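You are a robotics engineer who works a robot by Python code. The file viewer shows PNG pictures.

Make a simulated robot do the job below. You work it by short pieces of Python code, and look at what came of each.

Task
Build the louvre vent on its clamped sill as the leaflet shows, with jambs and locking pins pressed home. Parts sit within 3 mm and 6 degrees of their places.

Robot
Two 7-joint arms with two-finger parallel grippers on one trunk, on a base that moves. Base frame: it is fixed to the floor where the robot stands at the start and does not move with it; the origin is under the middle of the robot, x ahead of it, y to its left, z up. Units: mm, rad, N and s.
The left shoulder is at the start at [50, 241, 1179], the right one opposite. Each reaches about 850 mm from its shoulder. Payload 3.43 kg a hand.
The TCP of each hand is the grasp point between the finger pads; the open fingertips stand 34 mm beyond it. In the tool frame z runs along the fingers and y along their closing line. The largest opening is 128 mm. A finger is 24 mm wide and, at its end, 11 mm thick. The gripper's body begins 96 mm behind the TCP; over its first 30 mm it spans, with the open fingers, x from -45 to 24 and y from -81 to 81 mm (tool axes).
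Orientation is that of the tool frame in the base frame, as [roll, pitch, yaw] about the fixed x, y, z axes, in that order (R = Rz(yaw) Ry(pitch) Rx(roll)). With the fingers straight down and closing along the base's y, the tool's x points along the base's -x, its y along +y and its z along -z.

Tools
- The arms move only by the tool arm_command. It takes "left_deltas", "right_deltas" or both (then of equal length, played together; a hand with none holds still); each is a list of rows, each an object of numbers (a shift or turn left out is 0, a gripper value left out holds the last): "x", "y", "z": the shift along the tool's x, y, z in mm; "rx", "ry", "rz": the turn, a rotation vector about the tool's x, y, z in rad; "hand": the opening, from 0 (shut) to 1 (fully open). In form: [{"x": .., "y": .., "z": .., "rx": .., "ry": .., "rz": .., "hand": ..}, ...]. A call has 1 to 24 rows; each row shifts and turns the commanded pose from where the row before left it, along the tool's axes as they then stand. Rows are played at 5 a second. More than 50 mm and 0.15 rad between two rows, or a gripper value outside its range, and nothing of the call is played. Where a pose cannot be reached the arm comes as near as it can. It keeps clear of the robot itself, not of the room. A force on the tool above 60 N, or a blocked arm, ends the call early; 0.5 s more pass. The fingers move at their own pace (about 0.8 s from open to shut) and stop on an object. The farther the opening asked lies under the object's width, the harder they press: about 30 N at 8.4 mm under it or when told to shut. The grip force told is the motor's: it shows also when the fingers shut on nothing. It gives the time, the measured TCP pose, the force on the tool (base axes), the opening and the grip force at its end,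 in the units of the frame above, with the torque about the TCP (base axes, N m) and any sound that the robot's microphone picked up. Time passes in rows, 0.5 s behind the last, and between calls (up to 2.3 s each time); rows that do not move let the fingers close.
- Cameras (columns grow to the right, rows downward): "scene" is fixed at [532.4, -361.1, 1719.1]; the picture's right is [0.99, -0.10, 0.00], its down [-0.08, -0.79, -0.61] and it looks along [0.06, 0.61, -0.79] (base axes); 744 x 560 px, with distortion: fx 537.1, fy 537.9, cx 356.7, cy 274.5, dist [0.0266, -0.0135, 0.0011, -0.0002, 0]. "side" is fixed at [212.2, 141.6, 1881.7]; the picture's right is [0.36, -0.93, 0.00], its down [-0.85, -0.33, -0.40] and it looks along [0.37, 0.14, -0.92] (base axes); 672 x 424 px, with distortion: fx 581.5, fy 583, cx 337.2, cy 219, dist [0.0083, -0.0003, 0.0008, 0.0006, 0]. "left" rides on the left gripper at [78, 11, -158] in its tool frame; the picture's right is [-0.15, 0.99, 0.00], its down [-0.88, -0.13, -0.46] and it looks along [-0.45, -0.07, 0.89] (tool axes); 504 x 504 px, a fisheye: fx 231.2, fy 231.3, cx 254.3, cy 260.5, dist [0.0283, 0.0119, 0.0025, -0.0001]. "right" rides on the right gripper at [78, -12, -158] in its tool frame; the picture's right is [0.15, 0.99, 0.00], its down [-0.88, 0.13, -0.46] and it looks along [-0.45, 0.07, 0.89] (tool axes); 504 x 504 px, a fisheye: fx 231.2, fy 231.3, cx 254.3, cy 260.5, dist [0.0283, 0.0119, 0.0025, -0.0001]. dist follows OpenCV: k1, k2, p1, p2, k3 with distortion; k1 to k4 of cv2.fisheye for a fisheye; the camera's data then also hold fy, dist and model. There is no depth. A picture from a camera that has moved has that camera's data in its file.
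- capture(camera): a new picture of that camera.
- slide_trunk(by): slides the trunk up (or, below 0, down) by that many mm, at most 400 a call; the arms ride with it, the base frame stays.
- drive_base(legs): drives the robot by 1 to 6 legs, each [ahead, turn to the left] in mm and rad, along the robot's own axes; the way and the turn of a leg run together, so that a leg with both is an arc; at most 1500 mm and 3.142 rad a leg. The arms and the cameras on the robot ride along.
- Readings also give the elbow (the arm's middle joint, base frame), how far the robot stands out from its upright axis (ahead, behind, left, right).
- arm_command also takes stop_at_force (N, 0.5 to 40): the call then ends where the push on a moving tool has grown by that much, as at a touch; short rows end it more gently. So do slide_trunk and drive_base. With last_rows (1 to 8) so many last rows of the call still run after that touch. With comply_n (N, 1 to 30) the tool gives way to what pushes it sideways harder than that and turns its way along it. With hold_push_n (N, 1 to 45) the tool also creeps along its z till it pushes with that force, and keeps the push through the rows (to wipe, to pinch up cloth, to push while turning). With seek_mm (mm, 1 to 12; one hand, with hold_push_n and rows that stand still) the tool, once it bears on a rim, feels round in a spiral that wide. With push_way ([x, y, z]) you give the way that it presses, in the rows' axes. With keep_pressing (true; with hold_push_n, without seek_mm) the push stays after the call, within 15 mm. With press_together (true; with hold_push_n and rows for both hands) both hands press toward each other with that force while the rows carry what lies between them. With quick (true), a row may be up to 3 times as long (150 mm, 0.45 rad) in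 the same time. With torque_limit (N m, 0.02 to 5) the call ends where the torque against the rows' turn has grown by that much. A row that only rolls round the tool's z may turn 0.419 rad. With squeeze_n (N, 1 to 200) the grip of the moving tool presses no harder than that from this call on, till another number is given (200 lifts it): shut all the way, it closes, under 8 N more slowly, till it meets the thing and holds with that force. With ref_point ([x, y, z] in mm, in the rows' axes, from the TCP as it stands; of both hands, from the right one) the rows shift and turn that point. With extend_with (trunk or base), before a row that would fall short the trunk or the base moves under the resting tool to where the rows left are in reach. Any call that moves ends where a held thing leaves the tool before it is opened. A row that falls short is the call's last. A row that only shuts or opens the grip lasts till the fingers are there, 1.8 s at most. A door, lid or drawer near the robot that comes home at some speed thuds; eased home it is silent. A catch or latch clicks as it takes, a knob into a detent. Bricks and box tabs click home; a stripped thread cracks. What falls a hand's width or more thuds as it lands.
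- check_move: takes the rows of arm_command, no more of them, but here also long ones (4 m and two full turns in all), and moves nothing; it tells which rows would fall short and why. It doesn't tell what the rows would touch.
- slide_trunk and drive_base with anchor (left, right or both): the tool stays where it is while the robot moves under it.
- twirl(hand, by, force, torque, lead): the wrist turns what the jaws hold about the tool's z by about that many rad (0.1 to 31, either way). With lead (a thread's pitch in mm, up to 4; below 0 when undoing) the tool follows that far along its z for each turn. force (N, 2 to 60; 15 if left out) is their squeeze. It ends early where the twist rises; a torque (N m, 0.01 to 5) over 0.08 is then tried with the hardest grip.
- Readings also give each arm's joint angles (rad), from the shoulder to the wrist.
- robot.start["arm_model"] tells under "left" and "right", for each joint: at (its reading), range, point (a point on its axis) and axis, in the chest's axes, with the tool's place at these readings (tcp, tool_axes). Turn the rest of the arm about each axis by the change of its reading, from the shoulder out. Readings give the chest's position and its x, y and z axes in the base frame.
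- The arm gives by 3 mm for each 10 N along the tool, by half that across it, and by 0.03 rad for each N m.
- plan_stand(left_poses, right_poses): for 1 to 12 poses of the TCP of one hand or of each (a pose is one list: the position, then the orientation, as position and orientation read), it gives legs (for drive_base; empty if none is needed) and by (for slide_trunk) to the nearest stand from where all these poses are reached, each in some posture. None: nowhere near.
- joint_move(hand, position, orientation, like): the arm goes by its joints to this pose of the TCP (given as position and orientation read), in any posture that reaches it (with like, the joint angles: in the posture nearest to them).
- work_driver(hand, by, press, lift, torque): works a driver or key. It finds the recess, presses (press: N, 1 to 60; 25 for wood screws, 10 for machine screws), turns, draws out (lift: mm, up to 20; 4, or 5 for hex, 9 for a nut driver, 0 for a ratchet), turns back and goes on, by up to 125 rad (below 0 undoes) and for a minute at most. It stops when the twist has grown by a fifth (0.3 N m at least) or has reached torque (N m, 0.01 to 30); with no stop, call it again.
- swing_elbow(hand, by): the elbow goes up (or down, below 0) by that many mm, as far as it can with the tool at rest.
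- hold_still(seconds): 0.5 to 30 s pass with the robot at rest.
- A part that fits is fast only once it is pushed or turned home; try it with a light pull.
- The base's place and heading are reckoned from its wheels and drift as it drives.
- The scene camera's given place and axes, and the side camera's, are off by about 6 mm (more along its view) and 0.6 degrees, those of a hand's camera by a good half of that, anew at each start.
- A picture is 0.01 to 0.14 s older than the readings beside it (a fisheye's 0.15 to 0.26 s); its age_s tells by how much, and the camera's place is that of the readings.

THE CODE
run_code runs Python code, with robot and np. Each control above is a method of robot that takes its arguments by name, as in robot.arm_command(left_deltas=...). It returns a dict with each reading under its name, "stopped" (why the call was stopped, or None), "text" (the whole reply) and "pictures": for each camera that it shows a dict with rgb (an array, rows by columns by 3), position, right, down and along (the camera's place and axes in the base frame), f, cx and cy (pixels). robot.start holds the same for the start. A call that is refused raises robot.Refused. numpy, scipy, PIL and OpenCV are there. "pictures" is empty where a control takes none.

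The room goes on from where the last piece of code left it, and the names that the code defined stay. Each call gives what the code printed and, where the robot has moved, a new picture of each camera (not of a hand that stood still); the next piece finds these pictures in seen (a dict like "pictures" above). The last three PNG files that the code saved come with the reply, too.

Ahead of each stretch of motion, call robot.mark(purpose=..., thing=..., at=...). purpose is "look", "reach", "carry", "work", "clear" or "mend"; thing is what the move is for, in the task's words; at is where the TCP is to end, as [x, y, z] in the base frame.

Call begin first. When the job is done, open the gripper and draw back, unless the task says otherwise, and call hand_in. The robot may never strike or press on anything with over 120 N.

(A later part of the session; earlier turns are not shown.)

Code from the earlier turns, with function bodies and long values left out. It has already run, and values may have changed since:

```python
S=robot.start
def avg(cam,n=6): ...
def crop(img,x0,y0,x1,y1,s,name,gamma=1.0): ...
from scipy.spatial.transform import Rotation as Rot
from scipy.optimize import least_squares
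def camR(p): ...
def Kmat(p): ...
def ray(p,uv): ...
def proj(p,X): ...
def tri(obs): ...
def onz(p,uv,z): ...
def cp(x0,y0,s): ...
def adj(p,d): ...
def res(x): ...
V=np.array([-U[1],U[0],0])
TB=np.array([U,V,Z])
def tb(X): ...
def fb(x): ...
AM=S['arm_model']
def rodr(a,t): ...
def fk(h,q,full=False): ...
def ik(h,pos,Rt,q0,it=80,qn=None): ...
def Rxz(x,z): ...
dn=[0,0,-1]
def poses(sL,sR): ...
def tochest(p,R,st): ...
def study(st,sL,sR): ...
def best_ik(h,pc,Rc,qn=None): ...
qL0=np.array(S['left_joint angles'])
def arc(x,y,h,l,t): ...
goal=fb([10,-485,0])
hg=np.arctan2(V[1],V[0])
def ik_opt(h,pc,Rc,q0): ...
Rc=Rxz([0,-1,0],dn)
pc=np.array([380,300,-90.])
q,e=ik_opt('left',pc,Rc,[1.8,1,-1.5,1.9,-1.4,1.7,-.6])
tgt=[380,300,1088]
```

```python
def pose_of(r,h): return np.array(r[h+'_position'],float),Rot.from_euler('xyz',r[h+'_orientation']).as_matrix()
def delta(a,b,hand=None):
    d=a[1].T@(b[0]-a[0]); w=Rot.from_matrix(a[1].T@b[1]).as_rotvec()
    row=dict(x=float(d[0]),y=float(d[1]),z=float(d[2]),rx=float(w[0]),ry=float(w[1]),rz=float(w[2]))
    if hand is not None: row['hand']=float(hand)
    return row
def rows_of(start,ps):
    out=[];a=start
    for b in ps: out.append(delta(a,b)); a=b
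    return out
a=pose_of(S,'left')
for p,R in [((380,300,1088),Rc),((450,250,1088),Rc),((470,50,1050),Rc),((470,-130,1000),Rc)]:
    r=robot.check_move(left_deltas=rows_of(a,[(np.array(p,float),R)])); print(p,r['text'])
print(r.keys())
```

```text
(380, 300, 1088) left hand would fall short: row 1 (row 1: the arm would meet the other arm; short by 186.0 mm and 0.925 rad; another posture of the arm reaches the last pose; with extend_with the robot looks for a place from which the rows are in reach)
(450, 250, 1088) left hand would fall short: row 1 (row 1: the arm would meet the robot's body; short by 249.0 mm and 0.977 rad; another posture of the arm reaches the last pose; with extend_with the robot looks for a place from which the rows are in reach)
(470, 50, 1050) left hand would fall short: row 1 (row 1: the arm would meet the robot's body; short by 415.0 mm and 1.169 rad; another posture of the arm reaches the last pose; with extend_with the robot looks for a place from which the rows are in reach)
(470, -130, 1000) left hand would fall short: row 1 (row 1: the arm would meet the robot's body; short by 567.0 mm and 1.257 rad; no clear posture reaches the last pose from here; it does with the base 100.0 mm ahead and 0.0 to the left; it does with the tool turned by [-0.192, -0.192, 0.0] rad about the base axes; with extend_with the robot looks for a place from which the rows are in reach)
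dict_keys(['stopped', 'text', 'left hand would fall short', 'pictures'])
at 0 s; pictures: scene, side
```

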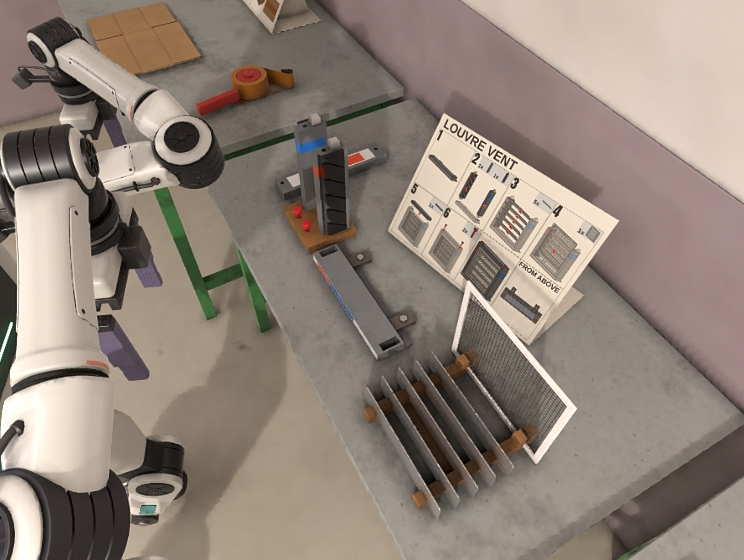

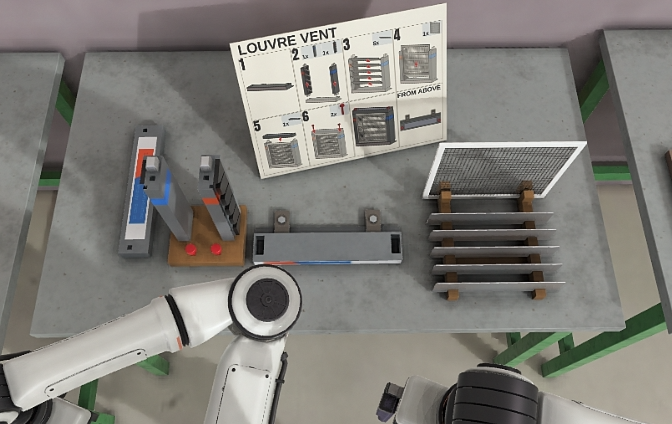

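```python
def devi(qa,qb,h='left'):
    a=fk(h,qa)[0]; b=fk(h,qb)[0]; L=np.linalg.norm(b-a); d=(b-a)/L; m=0; zmin=1e9
    for t in np.linspace(0,1,11):
        p=fk(h,qa+(qb-qa)*t)[0]; s=np.clip((p-a)@d,0,L); m=max(m,np.linalg.norm(p-a-s*d)); zmin=min(zmin,p[2])
    return m,min(a[2],b[2])-zmin
out=[]
for x in (400,460,520):
  for y in (300,380,460):
    for z in (-60,20,100):
      for tilt in (0.4,0.8,1.2):
        for yaw in (0,):
          zt_=np.array([np.sin(tilt),0,-np.cos(tilt)])
          for xx in ([0,-1,0],):
            Rc=Rxz(xx,zt_)
            for q3 in (-0.5,-0.9):
                def f(q):
                    p,R=fk('left',q); return np.r_[(p-[x,y,z]),300*Rot.from_matrix(R@Rc.T).as_rotvec(),30*(q[2]-q3)]
                rg=np.array(AM['left']['range'])
                s=least_squares(f,[.6,.4,q3,2.,-.5,1.5,-1.],bounds=(rg[:,0]+.05,rg[:,1]-.05),max_nfev=30)
                if np.linalg.norm(s.fun)<1:
                    out.append((devi(qL0,s.x),(x,y,z,tilt),s.x,fk('left',s.x,True)[2][3]))
out.sort(key=lambda o:o[0][0])
for o in out[:25]: print(np.round(o[0]),o[1],o[2],o[3].round())
```

```text
[303.   0.] (400, 300, 20, 0.8) [ 1.4   1.21 -0.5   2.38 -1.69  1.88 -0.59] [171. 527.  -3.]
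[309.   0.] (400, 300, 100, 0.8) [ 1.96  1.15 -0.9   2.15 -1.55  1.91 -0.62] [175. 518.  65.]
[327.   0.] (460, 300, 20, 0.8) [ 1.32  1.03 -0.5   2.21 -1.91  1.91 -0.72] [216. 502. -25.]
[328.   0.] (400, 300, 20, 0.8) [ 1.74  1.33 -0.9   2.38 -1.63  1.71 -0.58] [136. 538.  28.]
[333.   0.] (400, 300, -60, 0.4) [ 1.53  1.2  -0.9   2.22 -1.55  1.87 -0.6 ] [177. 525.   7.]
[336.   0.] (460, 300, 100, 1.2) [ 1.39  1.17 -0.5   2.35 -2.05  1.64 -0.67] [179. 523.  -6.]
[339.   0.] (460, 380, 100, 0.8) [ 1.54  1.11 -0.5   1.92 -1.8   1.95 -1.  ] [196. 515.  13.]
[340.   0.] (460, 300, 100, 0.8) [ 1.85  1.05 -0.9   2.   -1.71  1.86 -0.72] [207. 502.  59.]
[343.   0.] (400, 380, 100, 0.8) [ 1.93  1.37 -0.9   2.06 -1.53  1.82 -0.91] [117. 542.  39.]
[346.   0.] (400, 380, -60, 0.4) [ 1.14  1.37 -0.5   2.12 -1.57  1.86 -0.9 ] [123. 543. -14.]
[352.   0.] (520, 300, 20, 0.8) [ 1.28  0.87 -0.5   2.02 -2.1   1.9  -0.87] [253. 472. -42.]
[356.   0.] (460, 300, -60, 0.8) [ 1.02  1.19 -0.5   2.36 -2.02  1.66 -0.66] [165. 525. -50.]
[357.   0.] (400, 460, 100, 0.8) [ 1.52  1.48 -0.5   1.9  -1.56  1.81 -1.19] [ 87. 549.  16.]
[357.   0.] (460, 380, -60, 0.4) [ 1.17  1.13 -0.51  1.93 -1.77  1.96 -0.99] [186. 518. -38.]
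[358.   0.] (460, 300, 20, 0.8) [ 1.63  1.2  -0.9   2.21 -1.79  1.69 -0.66] [176. 524.  20.]
[359.   0.] (460, 300, -60, 0.4) [ 1.48  1.06 -0.9   2.01 -1.69  1.88 -0.71] [216. 504.  -3.]
[360.   0.] (520, 300, 100, 1.2) [ 1.31  1.01 -0.5   2.18 -2.23  1.63 -0.8 ] [223. 498. -27.]
[361.   0.] (460, 300, 100, 1.2) [ 1.73  1.31 -0.9   2.35 -1.98  1.49 -0.6 ] [143. 536.  27.]
[363.   0.] (520, 380, 100, 0.8) [ 1.52  0.95 -0.5   1.74 -1.99  1.93 -1.12] [238. 488.   8.]
[366.   0.] (400, 380, 20, 0.8) [ 1.27  1.63 -0.5   2.27 -1.55  1.51 -0.9 ] [ 47. 551.  19.]
[367.   0.] (400, 380, -60, 0.4) [ 1.49  1.44 -0.9   2.12 -1.52  1.77 -0.9 ] [107. 546.   8.]
[371.   0.] (460, 380, 100, 0.8) [ 1.84  1.25 -0.9   1.92 -1.67  1.77 -0.97] [156. 530.  42.]
[371.   0.] (520, 300, 100, 0.8) [ 1.78  0.94 -0.9   1.83 -1.86  1.82 -0.84] [239. 482.  53.]
[372.   0.] (400, 380, 20, 0.8) [ 1.68  1.61 -0.9   2.27 -1.56  1.54 -0.9 ] [ 53. 551.  13.]
[372.   0.] (460, 380, 20, 0.8) [ 1.25  1.36 -0.5   2.12 -1.75  1.63 -0.93] [125. 542.  -7.]
at 0 s; pictures: none, as the robot has not moved
```

```python
aL=pose_of(S,'left'); aR=pose_of(S,'right')
RR=Rxz([0,1,0],dn); RL=Rxz([0,-1,0],dn)
def Rt_(tilt,az,roll):
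    z=np.array([np.sin(tilt)*np.cos(az),np.sin(tilt)*np.sin(az),-np.cos(tilt)])
    ax=np.cross(dn,z); Rm=rodr(ax/np.linalg.norm(ax),tilt)
    return Rm@rodr([0,0,1.],roll)@Rxz([-1,0,0],dn)
pr=(np.array([380,-330,1050.]),RR)
import itertools,time
t0=time.time()
for (p1,tilt,az) in [((450,480,1100),0.9,0),((500,400,1150),1.2,0),((500,330,1150),1.2,-0.4),((450,380,1100),0.9,-0.6),((500,450,1050),0.6,0),((550,450,1100),0.7,0),((400,400,1100),1.0,-0.8),((560,330,1100),0.9,0)]:
    W=[(np.array(p1,float),Rt_(tilt,az,0.8)),(np.array([520,200,1130.]),Rt_(tilt*.8,az,1.3)),(np.array([500,200,1080.]),RL),(np.array([470,0,1050.]),RL)]
    r=robot.check_move(left_deltas=rows_of(aL,W),right_deltas=rows_of(aR,[pr]*len(W))); print(p1,tilt,az,r['text'][:330],'\n')
print(time.time()-t0)
```

```text
(450, 480, 1100) 0.9 0 left hand would fall short: row 2, 3, 4 (row 2: the arm would meet the robot's body; short by 140.0 mm and 0.262 rad; another posture of the arm reaches the last pose; with extend_with the robot looks for a place from which the rows are in reach) 

(500, 400, 1150) 1.2 0 left hand would fall short: row 2, 3, 4 (row 2: the arm would meet the robot's body; short by 138.0 mm and 0.384 rad; another posture of the arm reaches the last pose; with extend_with the robot looks for a place from which the rows are in reach) 

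(500, 330, 1150) 1.2 -0.4 left hand would fall short: row 2, 3, 4 (row 2: the arm would meet the robot's body; short by 58.0 mm and 0.244 rad; another posture of the arm reaches the last pose; with extend_with the robot looks for a place from which the rows are in reach) 

(450, 380, 1100) 0.9 -0.6 left hand would fall short: row 2, 3, 4 (row 2: joint 3, 7 at its end (1 is at the shoulder); short by 46.0 mm and 0.122 rad; another posture of the arm reaches the last pose; with extend_with the robot looks for a place from which the rows are in reach) 

(500, 450, 1050) 0.6 0 left hand would fall short: row 2, 3, 4 (row 2: the arm would meet the robot's body; short by 141.0 mm and 0.279 rad; another posture of the arm reaches the last pose; with extend_with the robot looks for a place from which the rows are in reach) 

(550, 450, 1100) 0.7 0 left hand would fall short: row 2, 3, 4 (row 2: the arm would meet the robot's body; short by 136.0 mm and 0.279 rad; another posture of the arm reaches the last pose; with extend_with the robot looks for a place from which the rows are in reach) 

(400, 400, 1100) 1.0 -0.8 left hand would fall short: row 2, 3, 4 (row 2: the arm would meet the robot's body; short by 53.0 mm and 0.122 rad; another posture of the arm reaches the last pose; with extend_with the robot looks for a place from which the rows are in reach) 

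(560, 330, 1100) 0.9 0 left hand would fall short: row 1, 2, 3, 4 (row 1: the arm would meet the robot's body; short by 17.0 mm and 0.052 rad; another posture of the arm reaches the last pose; with extend_with the robot looks for a place from which the rows are in reach) 

2.858717441558838
at 0 s; pictures: scene, side
```

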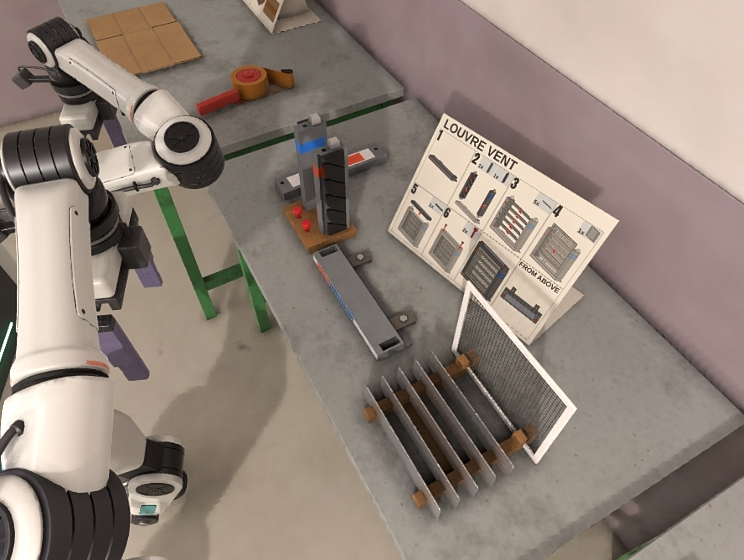

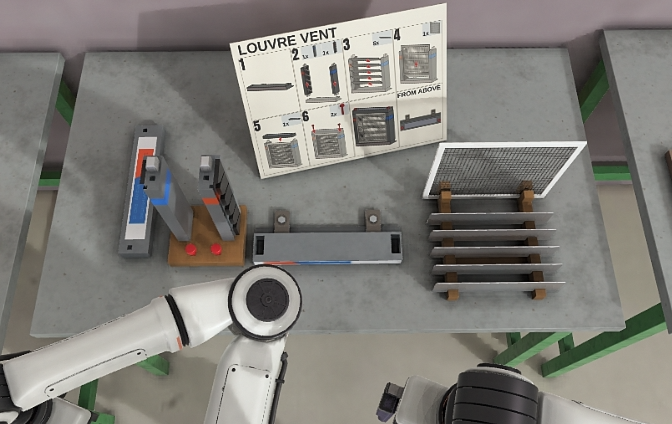

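```python
from scipy.optimize import minimize
rg=np.array(AM['left']['range'])
def cost(q):
    p,R,pts,_=fk('left',q,True); m,sk=devi(qL0,q)
    c=max(m-150,0)**2+max(sk-20,0)**2*4
    c+=1e5*max(q[2]+0.25,0)**2+1e5*max(q[4]+0.2,0)**2+1e5*max(0.5-q[5],0)**2
    c+=0.05*np.sum((p-[420,330,-70])**2)+3000*(1+R[2,2])+1000*(1+R[1,0])
    c+=max(-100-p[2],0)**2+max(p[0]-470,0)**2+max(250-pts[3][1],0)**2
    return c
rng=np.random.default_rng(0)
for sd in ([.6,.3,-.3,2.,-.3,1.6,-1.],[.9,.6,-.3,1.4,-.6,1.8,-1],[.3,.3,-.3,2.3,-1.,1.6,-1]):
    s=minimize(cost,sd,method='L-BFGS-B',bounds=[(a+.12,b-.12) for a,b in rg],options=dict(maxiter=60))
    p,R,pts,_=fk('left',s.x,True); print(round(s.fun),s.x,np.round(devi(qL0,s.x)),p.round(),R[:,2],R[:,0],pts[3].round())
```

```text
5214 [ 1.71  1.01 -0.39  2.39 -0.54  1.89  0.21] [173.   0.] [168. 198.  16.] [ 0.07 -0.35 -0.93] [-0.03 -0.94  0.35] [216. 500.  42.]
5214 [ 1.71  1.01 -0.39  2.39 -0.54  1.89  0.21] [173.   0.] [168. 198.  16.] [ 0.07 -0.35 -0.93] [-0.03 -0.94  0.35] [216. 500.  42.]
5214 [ 1.71  1.01 -0.39  2.39 -0.54  1.89  0.21] [173.   0.] [168. 198.  16.] [ 0.07 -0.35 -0.93] [-0.03 -0.94  0.35] [216. 500.  42.]
at 0 s; pictures: none, as the robot has not moved
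```

```python
f=lambda z:(np.array(arc(*arc(*arc(0,0,0,15,z[0]),z[1],0),15,hg-z[0]))[:2]-goal[:2])
s=least_squares(f,[.7,160]); legs=[[15,float(s.x[0])],[float(s.x[1]),0.],[15,float(hg-s.x[0])]]; print(legs)
robot.mark(purpose='reach',thing='jambs (stand before the sill)',at=[float(x) for x in fb([-493,-337,261])])
r=robot.drive_base(legs=legs); print(r['text']); last=r
```

```text
[[15, 0.7121685875124502], [168.55230753507593, 0.0], [15, -0.32593727258987076]]
time_s: 4.5
left_position: [104.6, 642.9, 1037.2]
left_orientation: [3.14, 0.0, -2.767]
left_force: [-0.1, 0.6, 0.6]
left_moment: [-0.01, 0.0, 0.01]
left_gripper_width: 127.8
left_gripper_force: 0.0
left_joint angles: [1.635, 0.117, 1.229, 2.265, 1.302, 1.784, 0.719]
left_elbow: [374.0, 526.1, 1206.3]
right_position: [416.4, 271.7, 1165.6]
right_orientation: [3.141, 0.001, -2.765]
right_force: [-0.9, 0.1, -0.2]
right_moment: [0.0, -0.02, 0.04]
right_gripper_width: 127.5
right_gripper_force: 0.1
right_joint angles: [2.011, 0.066, -1.271, 1.66, -1.087, 1.827, -1.417]
right_elbow: [549.1, 15.2, 1315.4]
trunk travel left (down, up): [-350.0, 51.0]
robot x, y, heading: [150.8, 122.9, 0.371]
stands out: [418.0, 280.0, 584.0, 300.0]
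chest position: [152.7, 119.7, 1177.5]
chest axes: [[0.9301, 0.3672, 0.0002], [-0.3672, 0.9301, -0.0001], [-0.0003, 0.0001, 1.0]]
at 5 s; pictures: scene, right, left, side
```

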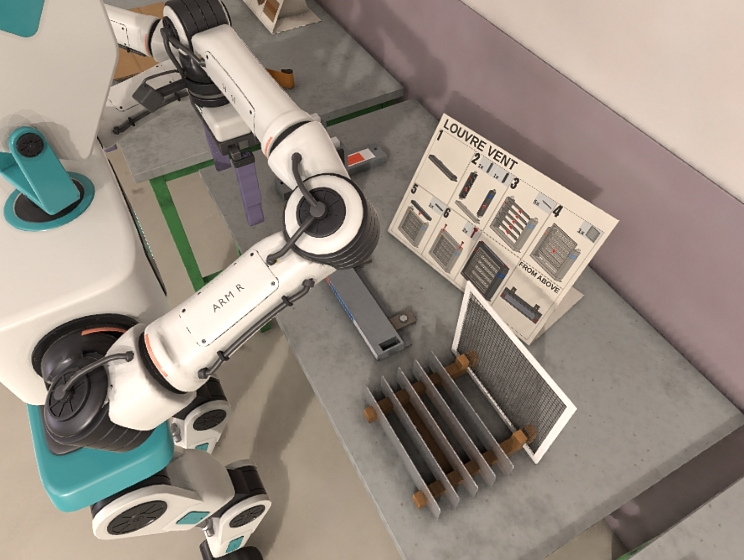

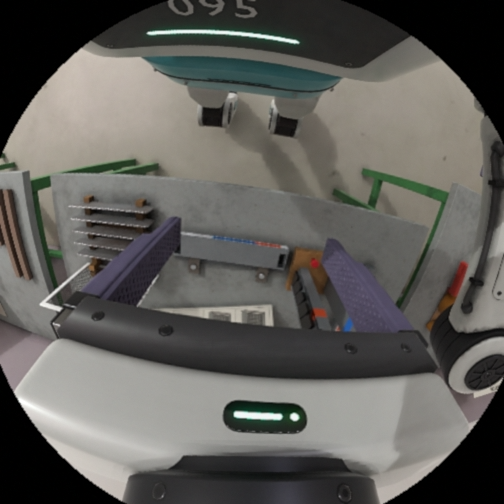

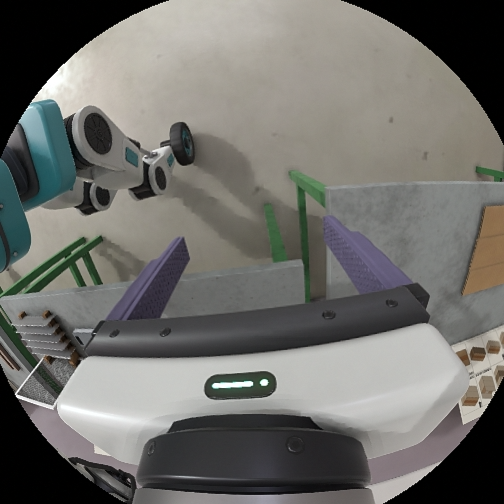

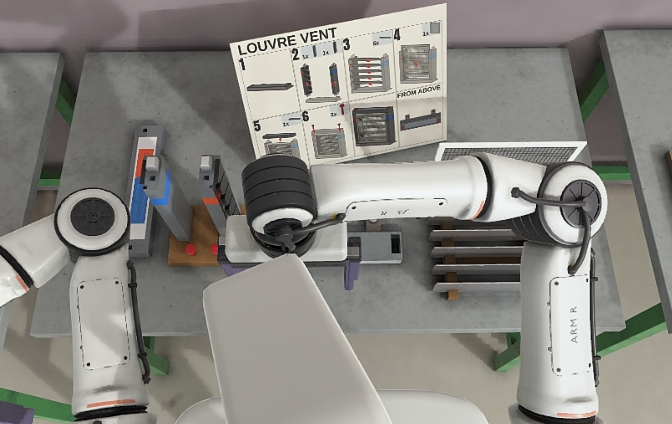

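```python
LOG={}
def snap(name,cams=('left','right','scene','side'),n=4):
    d={c:avg(c,n) for c in cams}; d['r']=last; d['cmd']={h:(cmd[h][0].copy(),cmd[h][1].copy()) for h in cmd}; LOG[name]=d; return d
cmd={h:pose_of(last,h) for h in ('left','right')}
grip={'left':1.0,'right':1.0}
snap('A')
def W(p,x,z): return (fb(p),TB.T@Rxz(x,z))
def dense(start,wps,rad):
    P_=[start]+list(wps); pts=[]
    def lerp(a,b,t): return (a[0]+(b[0]-a[0])*t, a[1]@Rot.from_rotvec(Rot.from_matrix(a[1].T@b[1]).as_rotvec()*t).as_matrix())
    cur=P_[0]
    for i in range(1,len(P_)):
        if i==len(P_)-1:
            pts+=[lerp(cur,P_[i],t) for t in np.linspace(0,1,40)]
        else:
            r_=rad[i-1] if np.ndim(rad) else rad
            l0=np.linalg.norm(P_[i][0]-P_[i-1][0])+1e-6; l1=np.linalg.norm(P_[i+1][0]-P_[i][0])+1e-6
            a=lerp(P_[i],P_[i-1],min(r_/l0,.5 if i>1 else .9)); b=lerp(P_[i],P_[i+1],min(r_/l1,.5 if i<len(P_)-2 else .9))
            pts+=[lerp(cur,a,t) for t in np.linspace(0,1,30)]
            pts+=[lerp(lerp(a,P_[i],t),lerp(P_[i],b,t),t) for t in np.linspace(0,1,30)]
            cur=b
    return pts,lerp
def plan(start,wps,v=42,w=.135,rad=40,n=None,ease=(2,3)):
    pts,lerp=dense(start,wps,rad)
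    ds=[max(np.linalg.norm(b[0]-a[0])/v,Rot.from_matrix(a[1].T@b[1]).magnitude()/w,1e-9) for a,b in zip(pts,pts[1:])]
    s=np.r_[0,np.cumsum(ds)]
    def prof(n): return np.array([min(1,(i+1)/(ease[0]+1),(n-i)/(ease[1]+1)) for i in range(n)])
    if n is None:
        n=1
        while prof(n).sum()<s[-1]-1e-6: n+=1
    sp=np.cumsum(prof(n)); sp*=s[-1]/sp[-1]; out=[]
    for x in sp:
        j=min(np.searchsorted(s,x),len(s)-1); j=max(j,1); t=(x-s[j-1])/(s[j]-s[j-1]); out.append(lerp(pts[j-1],pts[j],min(max(t,0),1)))
    out[-1]=wps[-1]
    return out
def report(r):
    print('t',r['time_s'],'stopped:',r['stopped'],'chest',r['chest position'], {k:v for k,v in r.items() if 'sound' in k})
    for h in ('left','right'):
        p,R=pose_of(r,h)
        print(' ',h,'at',tb(p).round(1),'-cmd',((p-cmd[h][0])@TB.T).round(1),'rot',(TB@Rot.from_matrix(R@cmd[h][1].T).as_rotvec()*1000).round(0),'F',(TB@np.array(r[h+'_force'])).round(1),'M',(TB@np.array(r[h+'_moment'])).round(2),'w',r[h+'_gripper_width'],r[h+'_gripper_force'],'q',r[h+'_joint angles'])
    known=('time_s','left_','right_','trunk travel','robot x','stands out','chest')
    for ln in r['text'].split('\n'):
        if not ln.startswith(known): print('  >>',ln)
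def mkrows(paths,hands):
    n=max(len(p) for p in paths.values()); kw={}
    for h,ps in paths.items():
        ps=list(ps)+[ps[-1]]*(n-len(ps)); rows=rows_of(cmd[h],ps)
        for i,val in (hands or {}).get(h,{}).items(): rows[i]['hand']=float(val)
        kw[h+'_deltas']=rows
    return kw
def check(paths): 
    r=robot.check_move(**mkrows(paths,None)); print('check:',r['text'][:500]); return r
def run(paths,hands=None,**opt):
    global last
    kw=mkrows(paths,hands); n=len(next(iter(kw.values()))); i=0
    while i<n:
        m=n-i if n-i<=24 else min(24,(n-i+1)//2 if n-i<=48 else 24)
        r=robot.arm_command(**{k:v[i:i+m] for k,v in kw.items()},**opt); last=r; i+=m
        if r['stopped']: break
    for h,ps in paths.items():
        cmd[h]=ps[-1] if not (r['stopped'] or 'hold_push_n' in opt or 'comply_n' in opt) else pose_of(r,h)
    report(r); return r
def mark(purpose,thing,p): robot.mark(purpose=purpose,thing=thing,at=[round(float(x),1) for x in p])
def tiltv(a): return [0,np.sin(a),-np.cos(a)]
print(tb(cmd['left'][0]),tb(cmd['right'][0]))
gL=W((-430,-50,345),[.7,-.7,0],[-.2,.75,-.63])
gR=W((335,-200,150),[0,-1,0],tiltv(.3))
pl_=plan(cmd['left'],[gL]); pr_=plan(cmd['right'],[gR]); n=max(len(pl_),len(pr_)); print(n)
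pl_=plan(cmd['left'],[gL],n=n); pr_=plan(cmd['right'],[gR],n=n)
check({'left':pl_,'right':pr_})
# elbow circle at that pose
Cc=np.array(last['chest axes']); cpos=np.array(last['chest position'])
pc=Cc@(gL[0]-cpos); Rc=Cc@gL[1]; q=np.array([1.6,-.2,1.3,2.,1.5,1.2,0.5])
for q3 in np.arange(1.4,-1.7,-.35):
    def f(q):
        p,R=fk('left',q); return np.r_[(p-pc),300*Rot.from_matrix(R@Rc.T).as_rotvec(),30*(q[2]-q3)]
    q=least_squares(f,q).x; print(q,fk('left',q,True)[2][3].round())
```

```text
[-490.19 -335.02  259.87] [ -28.88 -186.02  388.27]
13
check: right hand would fall short: row 8, 9, 10, 11, 12, 13 (row 8: joint 4 at its end (1 is at the shoulder); short by 27.0 mm and 0.017 rad; the last pose is in reach with the trunk moved by -150.0 mm; with extend_with the robot looks for a place from which the rows are in reach)
[ 1.81 -0.52  1.4   2.34  2.11  1.61  2.35] [321. 105.  69.]
[ 1.42 -0.39  1.05  2.34  2.31  1.93  2.59] [342. 140. -36.]
[ 0.99 -0.04  0.7   2.34  2.8   2.24  3.12] [ 318.  243. -157.]
[0.43 0.84 0.43 2.34 3.92 1.98 4.32] [ 149.  477. -175.]
[0.43 0.86 0.41 2.33 3.93 1.97 4.34] [ 148.  481. -171.]
[0.43 0.88 0.4  2.33 3.94 1.96 4.36] [ 146.  485. -166.]
[0.43 0.91 0.38 2.33 3.95 1.95 4.39] [ 144.  490. -161.]
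[0.43 0.93 0.36 2.32 3.97 1.93 4.42] [ 141.  495. -155.]
[0.43 0.97 0.33 2.32 3.98 1.92 4.45] [ 138.  500. -147.]
at 5 s; pictures: scene, side
```

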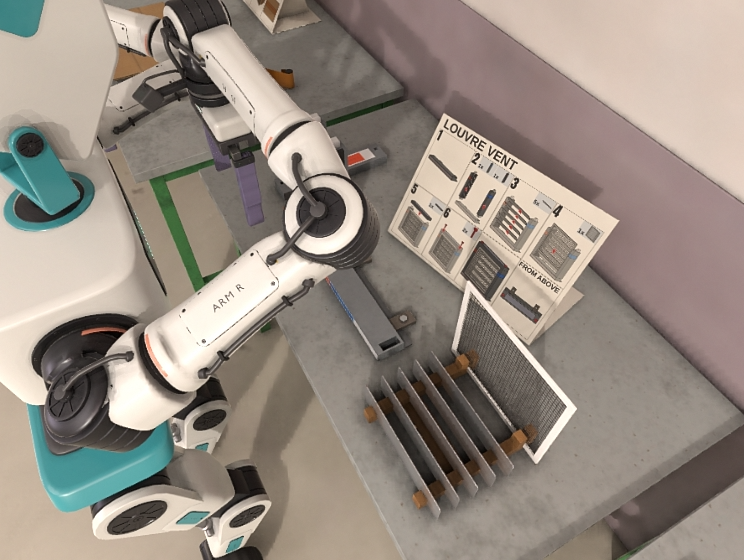

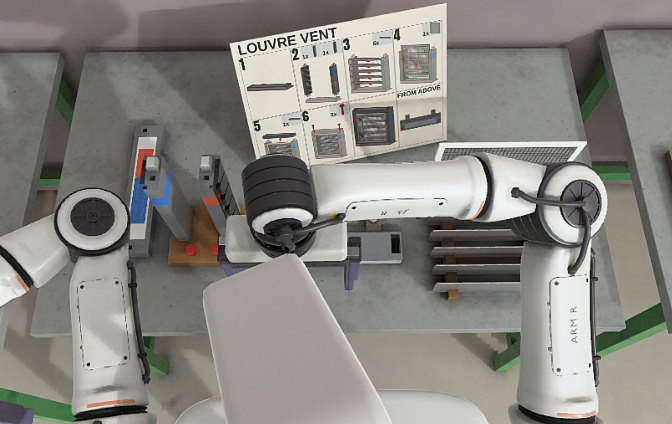

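```python
def CH(p,R): return (cpos+Cc.T@np.array(p,float),Cc.T@R)
gR=W((335,-150,190),[0,-1,0],tiltv(.15))
def ext(az,d,z,roll):
    wz=z+236; rr=np.sqrt(d*d-wz*wz); return CH([50+rr*np.cos(az),241+rr*np.sin(az),z],rodr([0,0,1.],roll)@Rxz([-1,0,0],dn))
pre=W((-202,46,320),[1,0,0],dn); far=W((100,0,270),[1,0,0],[.3,0,-1])
for d in (595,605,610):
  for az0,az1 in ((.7,.2),(.5,-.1),(.3,-.2)):
    Wp=[ext(az0,d,-80,.8),ext(az1,d,-80,1.3),pre,far]
    r=robot.check_move(left_deltas=rows_of(cmd['left'],Wp),right_deltas=rows_of(cmd['right'],[gR]*len(Wp))); print(d,az0,az1,r['text'][:200],'\n')
def solve(h,pose,q0):
    return ik_opt(h,Cc@(pose[0]-cpos),Cc@pose[1],np.array(q0,float))
for d in (560,585,600):
  for az in (.7,.4):
    qa,e=solve('left',ext(az,d,-80,1.0),[1.7,.1,1.4,.7,1.4,1.7,1.])
    for nm,tg in (('pre',pre),('same',ext(az-.3,d,-80,1.57)),('0',ext(0,d,-80,1.57)),('0s',ext(0,560,-80,1.57))):
        qb,e2=solve('left',tg,[1.8,.6,-1.5,1.,-1.4,1.7,-.8]); print(d,az,nm,qa,qb,round(e+e2,1),np.round(devi(qa,qb)))
```

```text
595 0.7 0.2 left hand would fall short: row 2, 3, 4 (row 2: joint 7 at its end (1 is at the shoulder); short by 240.0 mm and 0.436 rad; another posture of the arm reaches the last pose; with extend_with the robot 

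595 0.5 -0.1 left hand would fall short: row 1, 2, 3, 4 (row 1: joint 7 at its end (1 is at the shoulder); short by 13.0 mm and 0.035 rad; another posture of the arm reaches the last pose; with extend_with the rob 

595 0.3 -0.2 left hand would fall short: row 1, 2, 3, 4 (row 1: joint 7 at its end (1 is at the shoulder); short by 44.0 mm and 0.07 rad; another posture of the arm reaches the last pose; with extend_with the robo 

605 0.7 0.2 left hand would fall short: row 2, 3, 4 (row 2: joint 7 at its end (1 is at the shoulder); short by 278.0 mm and 0.489 rad; another posture of the arm reaches the last pose; with extend_with the robot 

605 0.5 -0.1 left hand would fall short: row 1, 2, 3, 4 (row 1: joint 7 at its end (1 is at the shoulder); short by 21.0 mm and 0.052 rad; another posture of the arm reaches the last pose; with extend_with the rob 

605 0.3 -0.2 left hand would fall short: row 1, 2, 3, 4 (row 1: joint 7 at its end (1 is at the shoulder); short by 51.0 mm and 0.087 rad; another posture of the arm reaches the last pose; with extend_with the rob 

610 0.7 0.2 left hand would fall short: row 1, 2, 3, 4 (row 1: joint 7 at its end (1 is at the shoulder); short by 5.0 mm and 0.017 rad; another posture of the arm reaches the last pose; with extend_with the robo 

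610 0.5 -0.1 left hand would fall short: row 1, 2, 3, 4 (row 1: joint 7 at its end (1 is at the shoulder); short by 25.0 mm and 0.052 rad; another posture of the arm reaches the last pose; with extend_with the rob 

610 0.3 -0.2 left hand would fall short: row 1, 2, 3, 4 (row 1: joint 7 at its end (1 is at the shoulder); short by 54.0 mm and 0.105 rad; another posture of the arm reaches the last pose; with extend_with the rob 

560 0.7 pre [1.96 0.2  1.62 0.96 1.18 1.69 2.97] [ 2.06  0.58 -1.87  1.32 -1.17  1.66 -0.87] 0.0 [645.   0.]
560 0.7 same [1.96 0.2  1.62 0.96 1.18 1.69 2.97] [ 2.03  0.84 -1.88  0.96 -1.35  1.77 -1.48] 0.0 [647.   0.]
560 0.7 0 [1.96 0.2  1.62 0.96 1.18 1.69 2.97] [ 1.99  0.45 -1.87  0.96 -1.21  1.7  -1.1 ] 0.0 [644.   0.]
560 0.7 0s [1.96 0.2  1.62 0.96 1.18 1.69 2.97] [ 1.99  0.45 -1.87  0.96 -1.21  1.7  -1.1 ] 0.0 [644.   0.]
560 0.4 pre [ 1.73 -0.16  1.3   1.22  1.57  1.87  2.99] [ 2.06  0.58 -1.87  1.32 -1.17  1.66 -0.87] 40.6 [602.   0.]
560 0.4 same [ 1.73 -0.16  1.3   1.22  1.57  1.87  2.99] [ 1.99  0.55 -1.87  0.96 -1.24  1.71 -1.19] 40.6 [609.   0.]
560 0.4 0 [ 1.73 -0.16  1.3   1.22  1.57  1.87  2.99] [ 1.99  0.45 -1.87  0.96 -1.21  1.7  -1.1 ] 40.6 [607.   0.]
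560 0.4 0s [ 1.73 -0.16  1.3   1.22  1.57  1.87  2.99] [ 1.99  0.45 -1.87  0.96 -1.21  1.7  -1.1 ] 40.6 [607.   0.]
585 0.7 pre [1.79 0.29 1.3  0.82 1.57 1.85 2.99] [ 2.06  0.58 -1.87  1.32 -1.17  1.66 -0.87] 8.9 [602.   0.]
585 0.7 same [1.79 0.29 1.3  0.82 1.57 1.85 2.99] [ 1.97  0.73 -1.86  0.72 -1.37  1.78 -1.6 ] 8.9 [589.   0.]
585 0.7 0 [1.79 0.29 1.3  0.82 1.57 1.85 2.99] [ 1.93  0.34 -1.84  0.72 -1.24  1.73 -1.21] 8.9 [581.   0.]
585 0.7 0s [1.79 0.29 1.3  0.82 1.57 1.85 2.99] [ 1.99  0.45 -1.87  0.96 -1.21  1.7  -1.1 ] 8.9 [596.   0.]
585 0.4 pre [ 1.75 -0.13  1.34  1.16  1.57  1.82  2.99] [ 2.06  0.58 -1.87  1.32 -1.17  1.66 -0.87] 56.4 [612.   0.]
585 0.4 same [ 1.75 -0.13  1.34  1.16  1.57  1.82  2.99] [ 1.94  0.44 -1.85  0.72 -1.27  1.74 -1.31] 56.4 [610.   0.]
585 0.4 0 [ 1.75 -0.13  1.34  1.16  1.57  1.82  2.99] [ 1.93  0.34 -1.84  0.72 -1.24  1.73 -1.21] 56.4 [608.   0.]
585 0.4 0s [ 1.75 -0.13  1.34  1.16  1.57  1.82  2.99] [ 1.99  0.45 -1.87  0.96 -1.21  1.7  -1.1 ] 56.4 [618.   0.]
600 0.7 pre [1.79 0.31 1.31 0.79 1.57 1.83 2.99] [ 2.06  0.58 -1.87  1.32 -1.17  1.66 -0.87] 19.6 [607.   0.]
600 0.7 same [1.79 0.31 1.31 0.79 1.57 1.83 2.99] [ 1.92  0.63 -1.81  0.52 -1.41  1.8  -1.7 ] 19.6 [576.   0.]
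600 0.7 0 [1.79 0.31 1.31 0.79 1.57 1.83 2.99] [ 1.89  0.25 -1.79  0.52 -1.29  1.77 -1.31] 19.6 [566.   0.]
600 0.7 0s [1.79 0.31 1.31 0.79 1.57 1.83 2.99] [ 1.99  0.45 -1.87  0.96 -1.21  1.7  -1.1 ] 19.6 [600.   0.]
600 0.4 pre [ 1.76 -0.11  1.37  1.12  1.57  1.79  2.99] [ 2.06  0.58 -1.87  1.32 -1.17  1.66 -0.87] 65.9 [617.   0.]
600 0.4 same [ 1.76 -0.11  1.37  1.12  1.57  1.79  2.99] [ 1.89  0.34 -1.8   0.52 -1.32  1.78 -1.41] 66.0 [602.   0.]
600 0.4 0 [ 1.76 -0.11  1.37  1.12  1.57  1.79  2.99] [ 1.89  0.25 -1.79  0.52 -1.29  1.77 -1.31] 66.0 [598.   0.]
600 0.4 0s [ 1.76 -0.11  1.37  1.12  1.57  1.79  2.99] [ 1.99  0.45 -1.87  0.96 -1.21  1.7  -1.1 ] 66.0 [623.   0.]
at 5 s; pictures: scene, side
```

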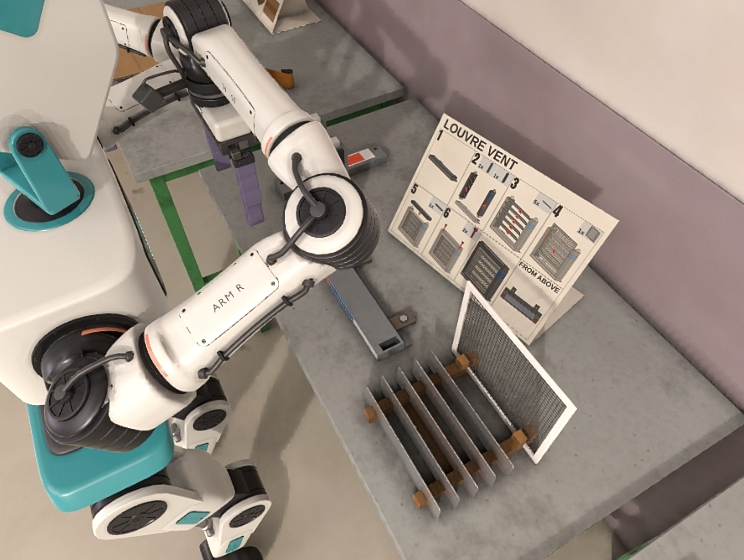

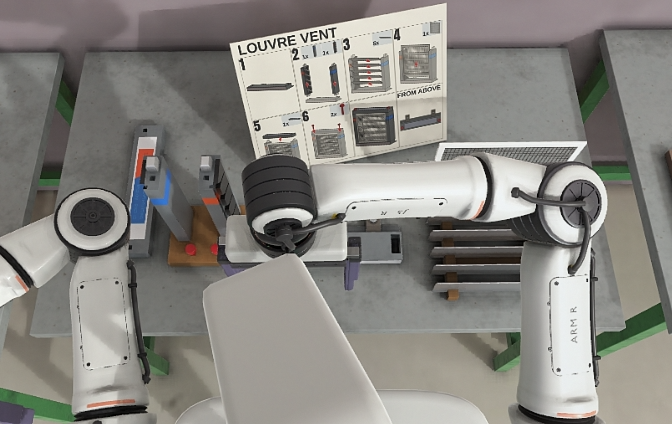

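```python
qL0=np.array(last['left_joint angles'])
def path_pts(qa,qb,n=11): return [fk('left',qa+(qb-qa)*t,True) for t in np.linspace(0,1,n)]
def cost(q,q6m,q3m):
    p,R,pts,_=fk('left',q,True); m,sk=devi(qL0,q)
    c=max(m-175,0)**2*2+max(sk-30,0)**2*4
    c+=1e5*max(q[2]-q3m,0)**2+1e5*max(q[5]-q6m,0)**2
    c+=0.03*np.sum((p-[450,380,-40])**2)+300*np.sum((q-[1.9,.6,-1.6,1.4,1.8,-1.7,-.8])**2)
    c+=max(-110-p[2],0)**2+max(260-pts[3][1],0)**2
    return c
for q6m,q3m in((-.4,0.),(-.4,.5),(-.8,-.3)):
  for sd in ([.3,.3,0,2.,1.5,-.5,0.],[.6,.9,0,1.4,1.,-.6,0]):
    s=minimize(cost,sd,args=(q6m,q3m),method='L-BFGS-B',bounds=[(a+.12,b-.12) for a,b in rg],options=dict(maxiter=80))
    p,R,pts,_=fk('left',s.x,True); print(round(s.fun),s.x,np.round(devi(qL0,s.x)),p.round(),R[:,2],R[:,0],pts[3].round())
for p,R,pts,_ in path_pts(qL0,s.x): print(p.round(),R[:,2],pts[3].round(),pts[5].round())
```

```text
11246 [ 1.32  0.05 -0.01  2.39 -1.93 -1.4  -0.44] [189.   0.] [109. 458. 199.] [-0.43  0.9  -0.03] [ 0.1   0.02 -1.  ] [355. 258. -58.]
11164 [ 1.09  0.06  0.01  2.39 -2.08 -1.31 -0.64] [186.   0.] [117. 441. 188.] [-0.57  0.81  0.1 ] [-0.32 -0.11 -0.94] [ 333.  260. -126.]
12727 [ 1.32 -0.02  0.54  2.39  0.65 -0.36 -0.8 ] [196.   0.] [140. 423. 391.] [-0.27  0.26  0.93] [0.9  0.41 0.14] [355. 246. -61.]
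12727 [ 1.32 -0.02  0.54  2.39  0.65 -0.36 -0.8 ] [196.   0.] [140. 423. 391.] [-0.27  0.26  0.93] [0.9  0.41 0.14] [355. 246. -61.]
14130 [ 1.52  1.47 -0.68  2.39 -1.86 -1.78 -0.77] [190.   0.] [  2. 343. 266.] [-0.92  0.06  0.38] [-0.37  0.12 -0.92] [ 95. 548.  13.]
11737 [ 1.3   0.1  -0.28  2.39 -2.09 -1.4  -0.29] [184.   0.] [ 95. 383. 227.] [-0.52  0.84  0.15] [ 0.2   0.29 -0.94] [353. 266. -64.]
[ 148.  503. -141.] [-0. -0. -1.] [355. 296.  26.] [148. 503.  95.]
[ 35. 502. -79.] [-0.49  0.07 -0.87] [355. 294.  19.] [149. 485. 127.]
[-46. 481.  30.] [-0.84  0.08 -0.53] [356. 292.  11.] [153. 461. 155.]
[-75. 447. 159.] [-0.99  0.06 -0.09] [357. 290.   3.] [160. 433. 179.]
[-54. 415. 277.] [-0.94  0.06  0.33] [357. 287.  -5.] [168. 402. 198.]
[ -1. 395. 363.] [-0.76  0.12  0.64] [357. 284. -14.] [178. 368. 212.]
[ 57. 392. 407.] [-0.55  0.26  0.79] [357. 280. -23.] [188. 331. 220.]
[100. 401. 408.] [-0.41  0.45  0.79] [357. 277. -33.] [197. 294. 221.]
[116. 409. 373.] [-0.38  0.65  0.66] [356. 273. -43.] [206. 257. 217.]
[109. 405. 310.] [-0.44  0.79  0.44] [355. 270. -53.] [212. 220. 207.]
[ 95. 383. 227.] [-0.52  0.84  0.15] [353. 266. -64.] [217. 185. 191.]
at 5 s; pictures: none, as the robot has not moved
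```

```python
from scipy.interpolate import CubicSpline
def jpath(qs,n=16):
    cs=CubicSpline(np.linspace(0,1,len(qs)),np.array(qs),bc_type='natural'); return cs(np.linspace(0,1,n+1))
cand={}
for nm,xs,qs,qm in [('flip',-1,[1.9,.6,-1.6,1.5,1.8,-1.7,-.7],[.5,.35,0,1.8,1.5,0,0]),
                    ('flip2',-1,[1.9,.6,-1.6,1.5,1.8,-1.7,-.7],[.6,.35,0,1.7,1.0,0.1,0.3]),
                    ('unw',1,[1.9,.6,-1.6,1.5,-1.4,1.7,-.7],[.5,.35,0,1.8,0,.5,0]),
                    ('unw2',1,[1.9,.6,-1.6,1.5,-1.4,1.7,-.7],[.4,.35,0,1.6,0,.3,0])]:
    pre=W((-202,20,330),[xs,0,0],dn); far=W((100,0,270),[xs,0,0],[.3,0,-1])
    qb,e=solve('left',pre,qs)
    Q=jpath([qL0,qm,qb]); Wp=[CH(*fk('left',q)) for q in Q[1:-1]]+[pre,far]
    r=robot.check_move(left_deltas=rows_of(cmd['left'],Wp),right_deltas=rows_of(cmd['right'],[gR]*len(Wp))); print(nm,qb,e,r['text'][:260])
    print([tuple(tb(p[0]).round().astype(int).tolist()) for p in Wp[::2]]); cand[nm]=(Q,Wp)
```

```text
flip [ 2.06  0.65 -1.79  1.44  1.94 -1.71 -0.79] 0.010467293249389885 every row is in reach
[(-558, -394, 301), (-641, -370, 478), (-598, -151, 589), (-417, 77, 542), (-166, 157, 442), (23, 104, 354), (40, 42, 274), (-104, 33, 280), (100, 0, 270)]
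flip2 [ 2.06  0.65 -1.79  1.44  1.94 -1.71 -0.79] 0.010467293249389885 every row is in reach
[(-543, -401, 303), (-610, -395, 486), (-578, -185, 614), (-432, 65, 579), (-212, 193, 469), (-27, 181, 369), (6, 117, 289), (-117, 60, 289), (100, 0, 270)]
unw [ 2.11  0.64 -1.87  1.44 -1.15  1.67 -0.8 ] 0.008774997869274796 every row is in reach
[(-527, -424, 308), (-553, -430, 521), (-489, -215, 639), (-348, -9, 590), (-161, 61, 523), (20, 11, 472), (79, -48, 361), (-70, -4, 291), (100, 0, 270)]
unw2 [ 2.11  0.64 -1.87  1.44 -1.15  1.67 -0.8 ] 0.008774997869274796 every row is in reach
[(-542, -424, 315), (-592, -377, 542), (-533, -94, 592), (-393, 112, 457), (-210, 170, 378), (-15, 116, 388), (71, 16, 340), (-69, 12, 288), (100, 0, 270)]
at 5 s; pictures: scene, side
```

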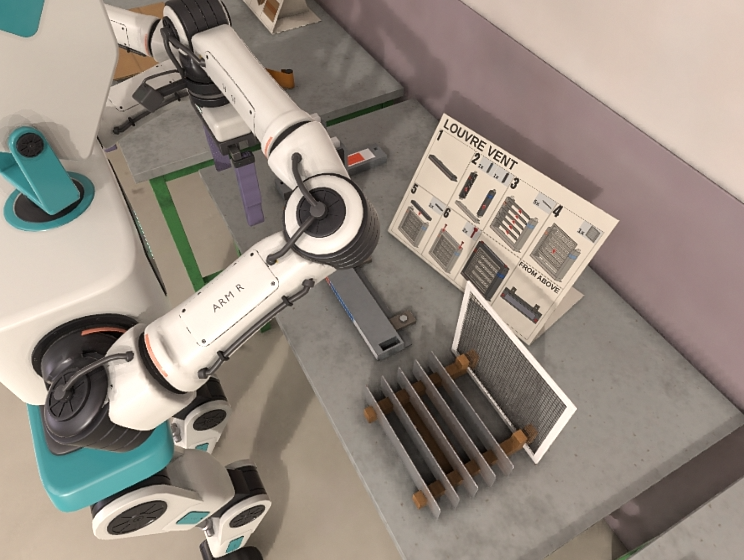

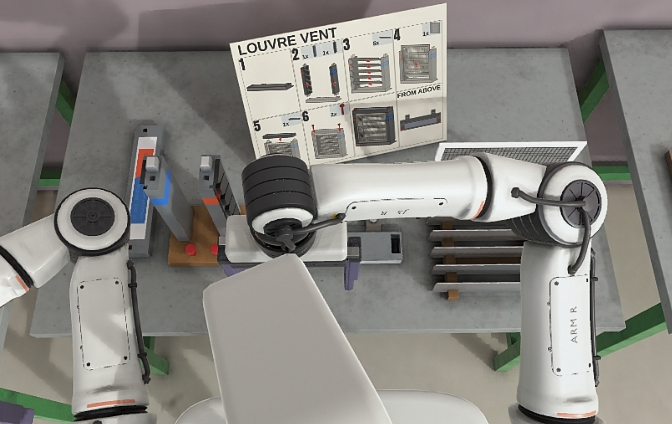

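```python
pre=W((-202,-20,335),[-1,0,0],dn); far=W((100,0,270),[-1,0,0],[.3,0,-1])
qb,e=solve('left',pre,[1.9,.6,-1.6,1.5,1.8,-1.7,-.7]); print(qb,e)
def pcost(x):
    Q=jpath([qL0,x[:7],x[7:],qb],18); F=[fk('left',q,True) for q in Q]; c=0
    for a,b in zip(F,F[1:]):
        c+=np.sum((b[0]-a[0])**2)/50**2+(Rot.from_matrix(a[1].T@b[1]).magnitude()/.15)**2*.5
    c+=3*np.sum(np.diff(Q,axis=0)**2)/.3**2/3
    for q,f_ in zip(Q,F):
        t=tb(CH(f_[0],f_[1])[0]); w=tb(CH(f_[2][5],f_[1])[0])
        if t[1]>-150: c+=max(340-t[2],0)**2/30+max(t[1]-120,0)**2/100
        if w[1]>-120: c+=max(350-w[2],0)**2/30
        c+=max(255-t[2],0)**2/30+max(250-f_[2][3][1],0)**2/30+300*np.sum(np.maximum(np.abs(q-rg.mean(1))-(rg[:,1]-rg[:,0])/2+.22,0)**2)
    return c
Q0=cand['flip'][0]
s=minimize(pcost,np.r_[Q0[5],Q0[11]],method='L-BFGS-B',options=dict(maxiter=40)); print(s.fun)
Q=jpath([qL0,s.x[:7],s.x[7:],qb],18)
Wp=[CH(*fk('left',q)) for q in Q[1:-1]]+[pre]
for q,p in zip(Q[1:],Wp): print(q,tb(p[0]).round(),TB@p[1][:,2],tb(CH(fk('left',q,True)[2][3],np.eye(3))[0]).round())
r=robot.check_move(left_deltas=rows_of(cmd['left'],Wp+[far]),right_deltas=rows_of(cmd['right'],[gR]*(len(Wp)+1))); print(r['text'][:300])
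```

```text
[ 2.11  0.73 -1.78  1.62  1.98 -1.71 -0.69] 0.010292677300417672
104.7655109203075
[1.42 0.16 0.95 2.22 1.1  1.8  0.62] [-494. -392.  322.] [-0.11 -0.38 -0.92] [-292. -133.  366.]
[1.21 0.22 0.68 2.17 0.92 1.8  0.53] [-476. -413.  398.] [-0.19 -0.69 -0.7 ] [-304. -148.  310.]
[1.03 0.28 0.43 2.14 0.75 1.79 0.43] [-440. -402.  466.] [-0.24 -0.89 -0.38] [-318. -171.  263.]
[0.88 0.35 0.19 2.11 0.63 1.74 0.34] [-393. -372.  516.] [-0.24 -0.97 -0.04] [-335. -198.  230.]
[ 0.77  0.44 -0.02  2.1   0.56  1.64  0.24] [-342. -337.  551.] [-0.2  -0.94  0.28] [-358. -224.  213.]
[ 0.72  0.55 -0.19  2.11  0.55  1.5   0.15] [-293. -304.  582.] [-0.11 -0.83  0.54] [-385. -243.  213.]
[ 0.73  0.69 -0.33  2.15  0.62  1.29  0.05] [-245. -271.  615.] [ 0.05 -0.67  0.74] [-417. -256.  231.]
[ 0.79  0.83 -0.44  2.19  0.74  1.04 -0.04] [-197. -234.  646.] [ 0.25 -0.46  0.85] [-449. -267.  262.]
[ 0.9   0.97 -0.53  2.24  0.9   0.75 -0.13] [-151. -191.  663.] [ 0.48 -0.21  0.85] [-477. -279.  299.]
[ 1.03  1.1  -0.61  2.28  1.09  0.43 -0.22] [-115. -144.  658.] [0.67 0.07 0.74] [-498. -295.  336.]
[ 1.18  1.2  -0.7   2.3   1.27  0.12 -0.3 ] [-97. -98. 631.] [0.78 0.32 0.53] [-511. -311.  366.]
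[ 1.33  1.25 -0.8   2.29  1.44 -0.19 -0.37] [-97. -59. 587.] [0.81 0.52 0.27] [-517. -321.  387.]
[ 1.47  1.25 -0.93  2.24  1.58 -0.48 -0.43] [-104.  -29.  532.] [ 0.79  0.61 -0.01] [-516. -320.  401.]
[ 1.61  1.21 -1.07  2.16  1.7  -0.75 -0.49] [-112.  -11.  474.] [ 0.74  0.6  -0.3 ] [-510. -306.  415.]
[ 1.74  1.12 -1.23  2.05  1.79 -1.   -0.55] [-121.   -4.  418.] [ 0.65  0.5  -0.57] [-498. -284.  432.]
[ 1.87  1.01 -1.41  1.92  1.86 -1.24 -0.6 ] [-136.   -4.  370.] [ 0.5   0.35 -0.79] [-478. -259.  456.]
[ 1.99  0.88 -1.6   1.77  1.92 -1.48 -0.64] [-163.  -11.  340.] [ 0.27  0.17 -0.95] [-451. -237.  487.]
[ 2.11  0.73 -1.78  1.62  1.98 -1.71 -0.69] [-202.  -20.  335.] [ 0.  0. -1.] [-419. -222.  522.]
every row is in reach
at 5 s; pictures: scene, side
```

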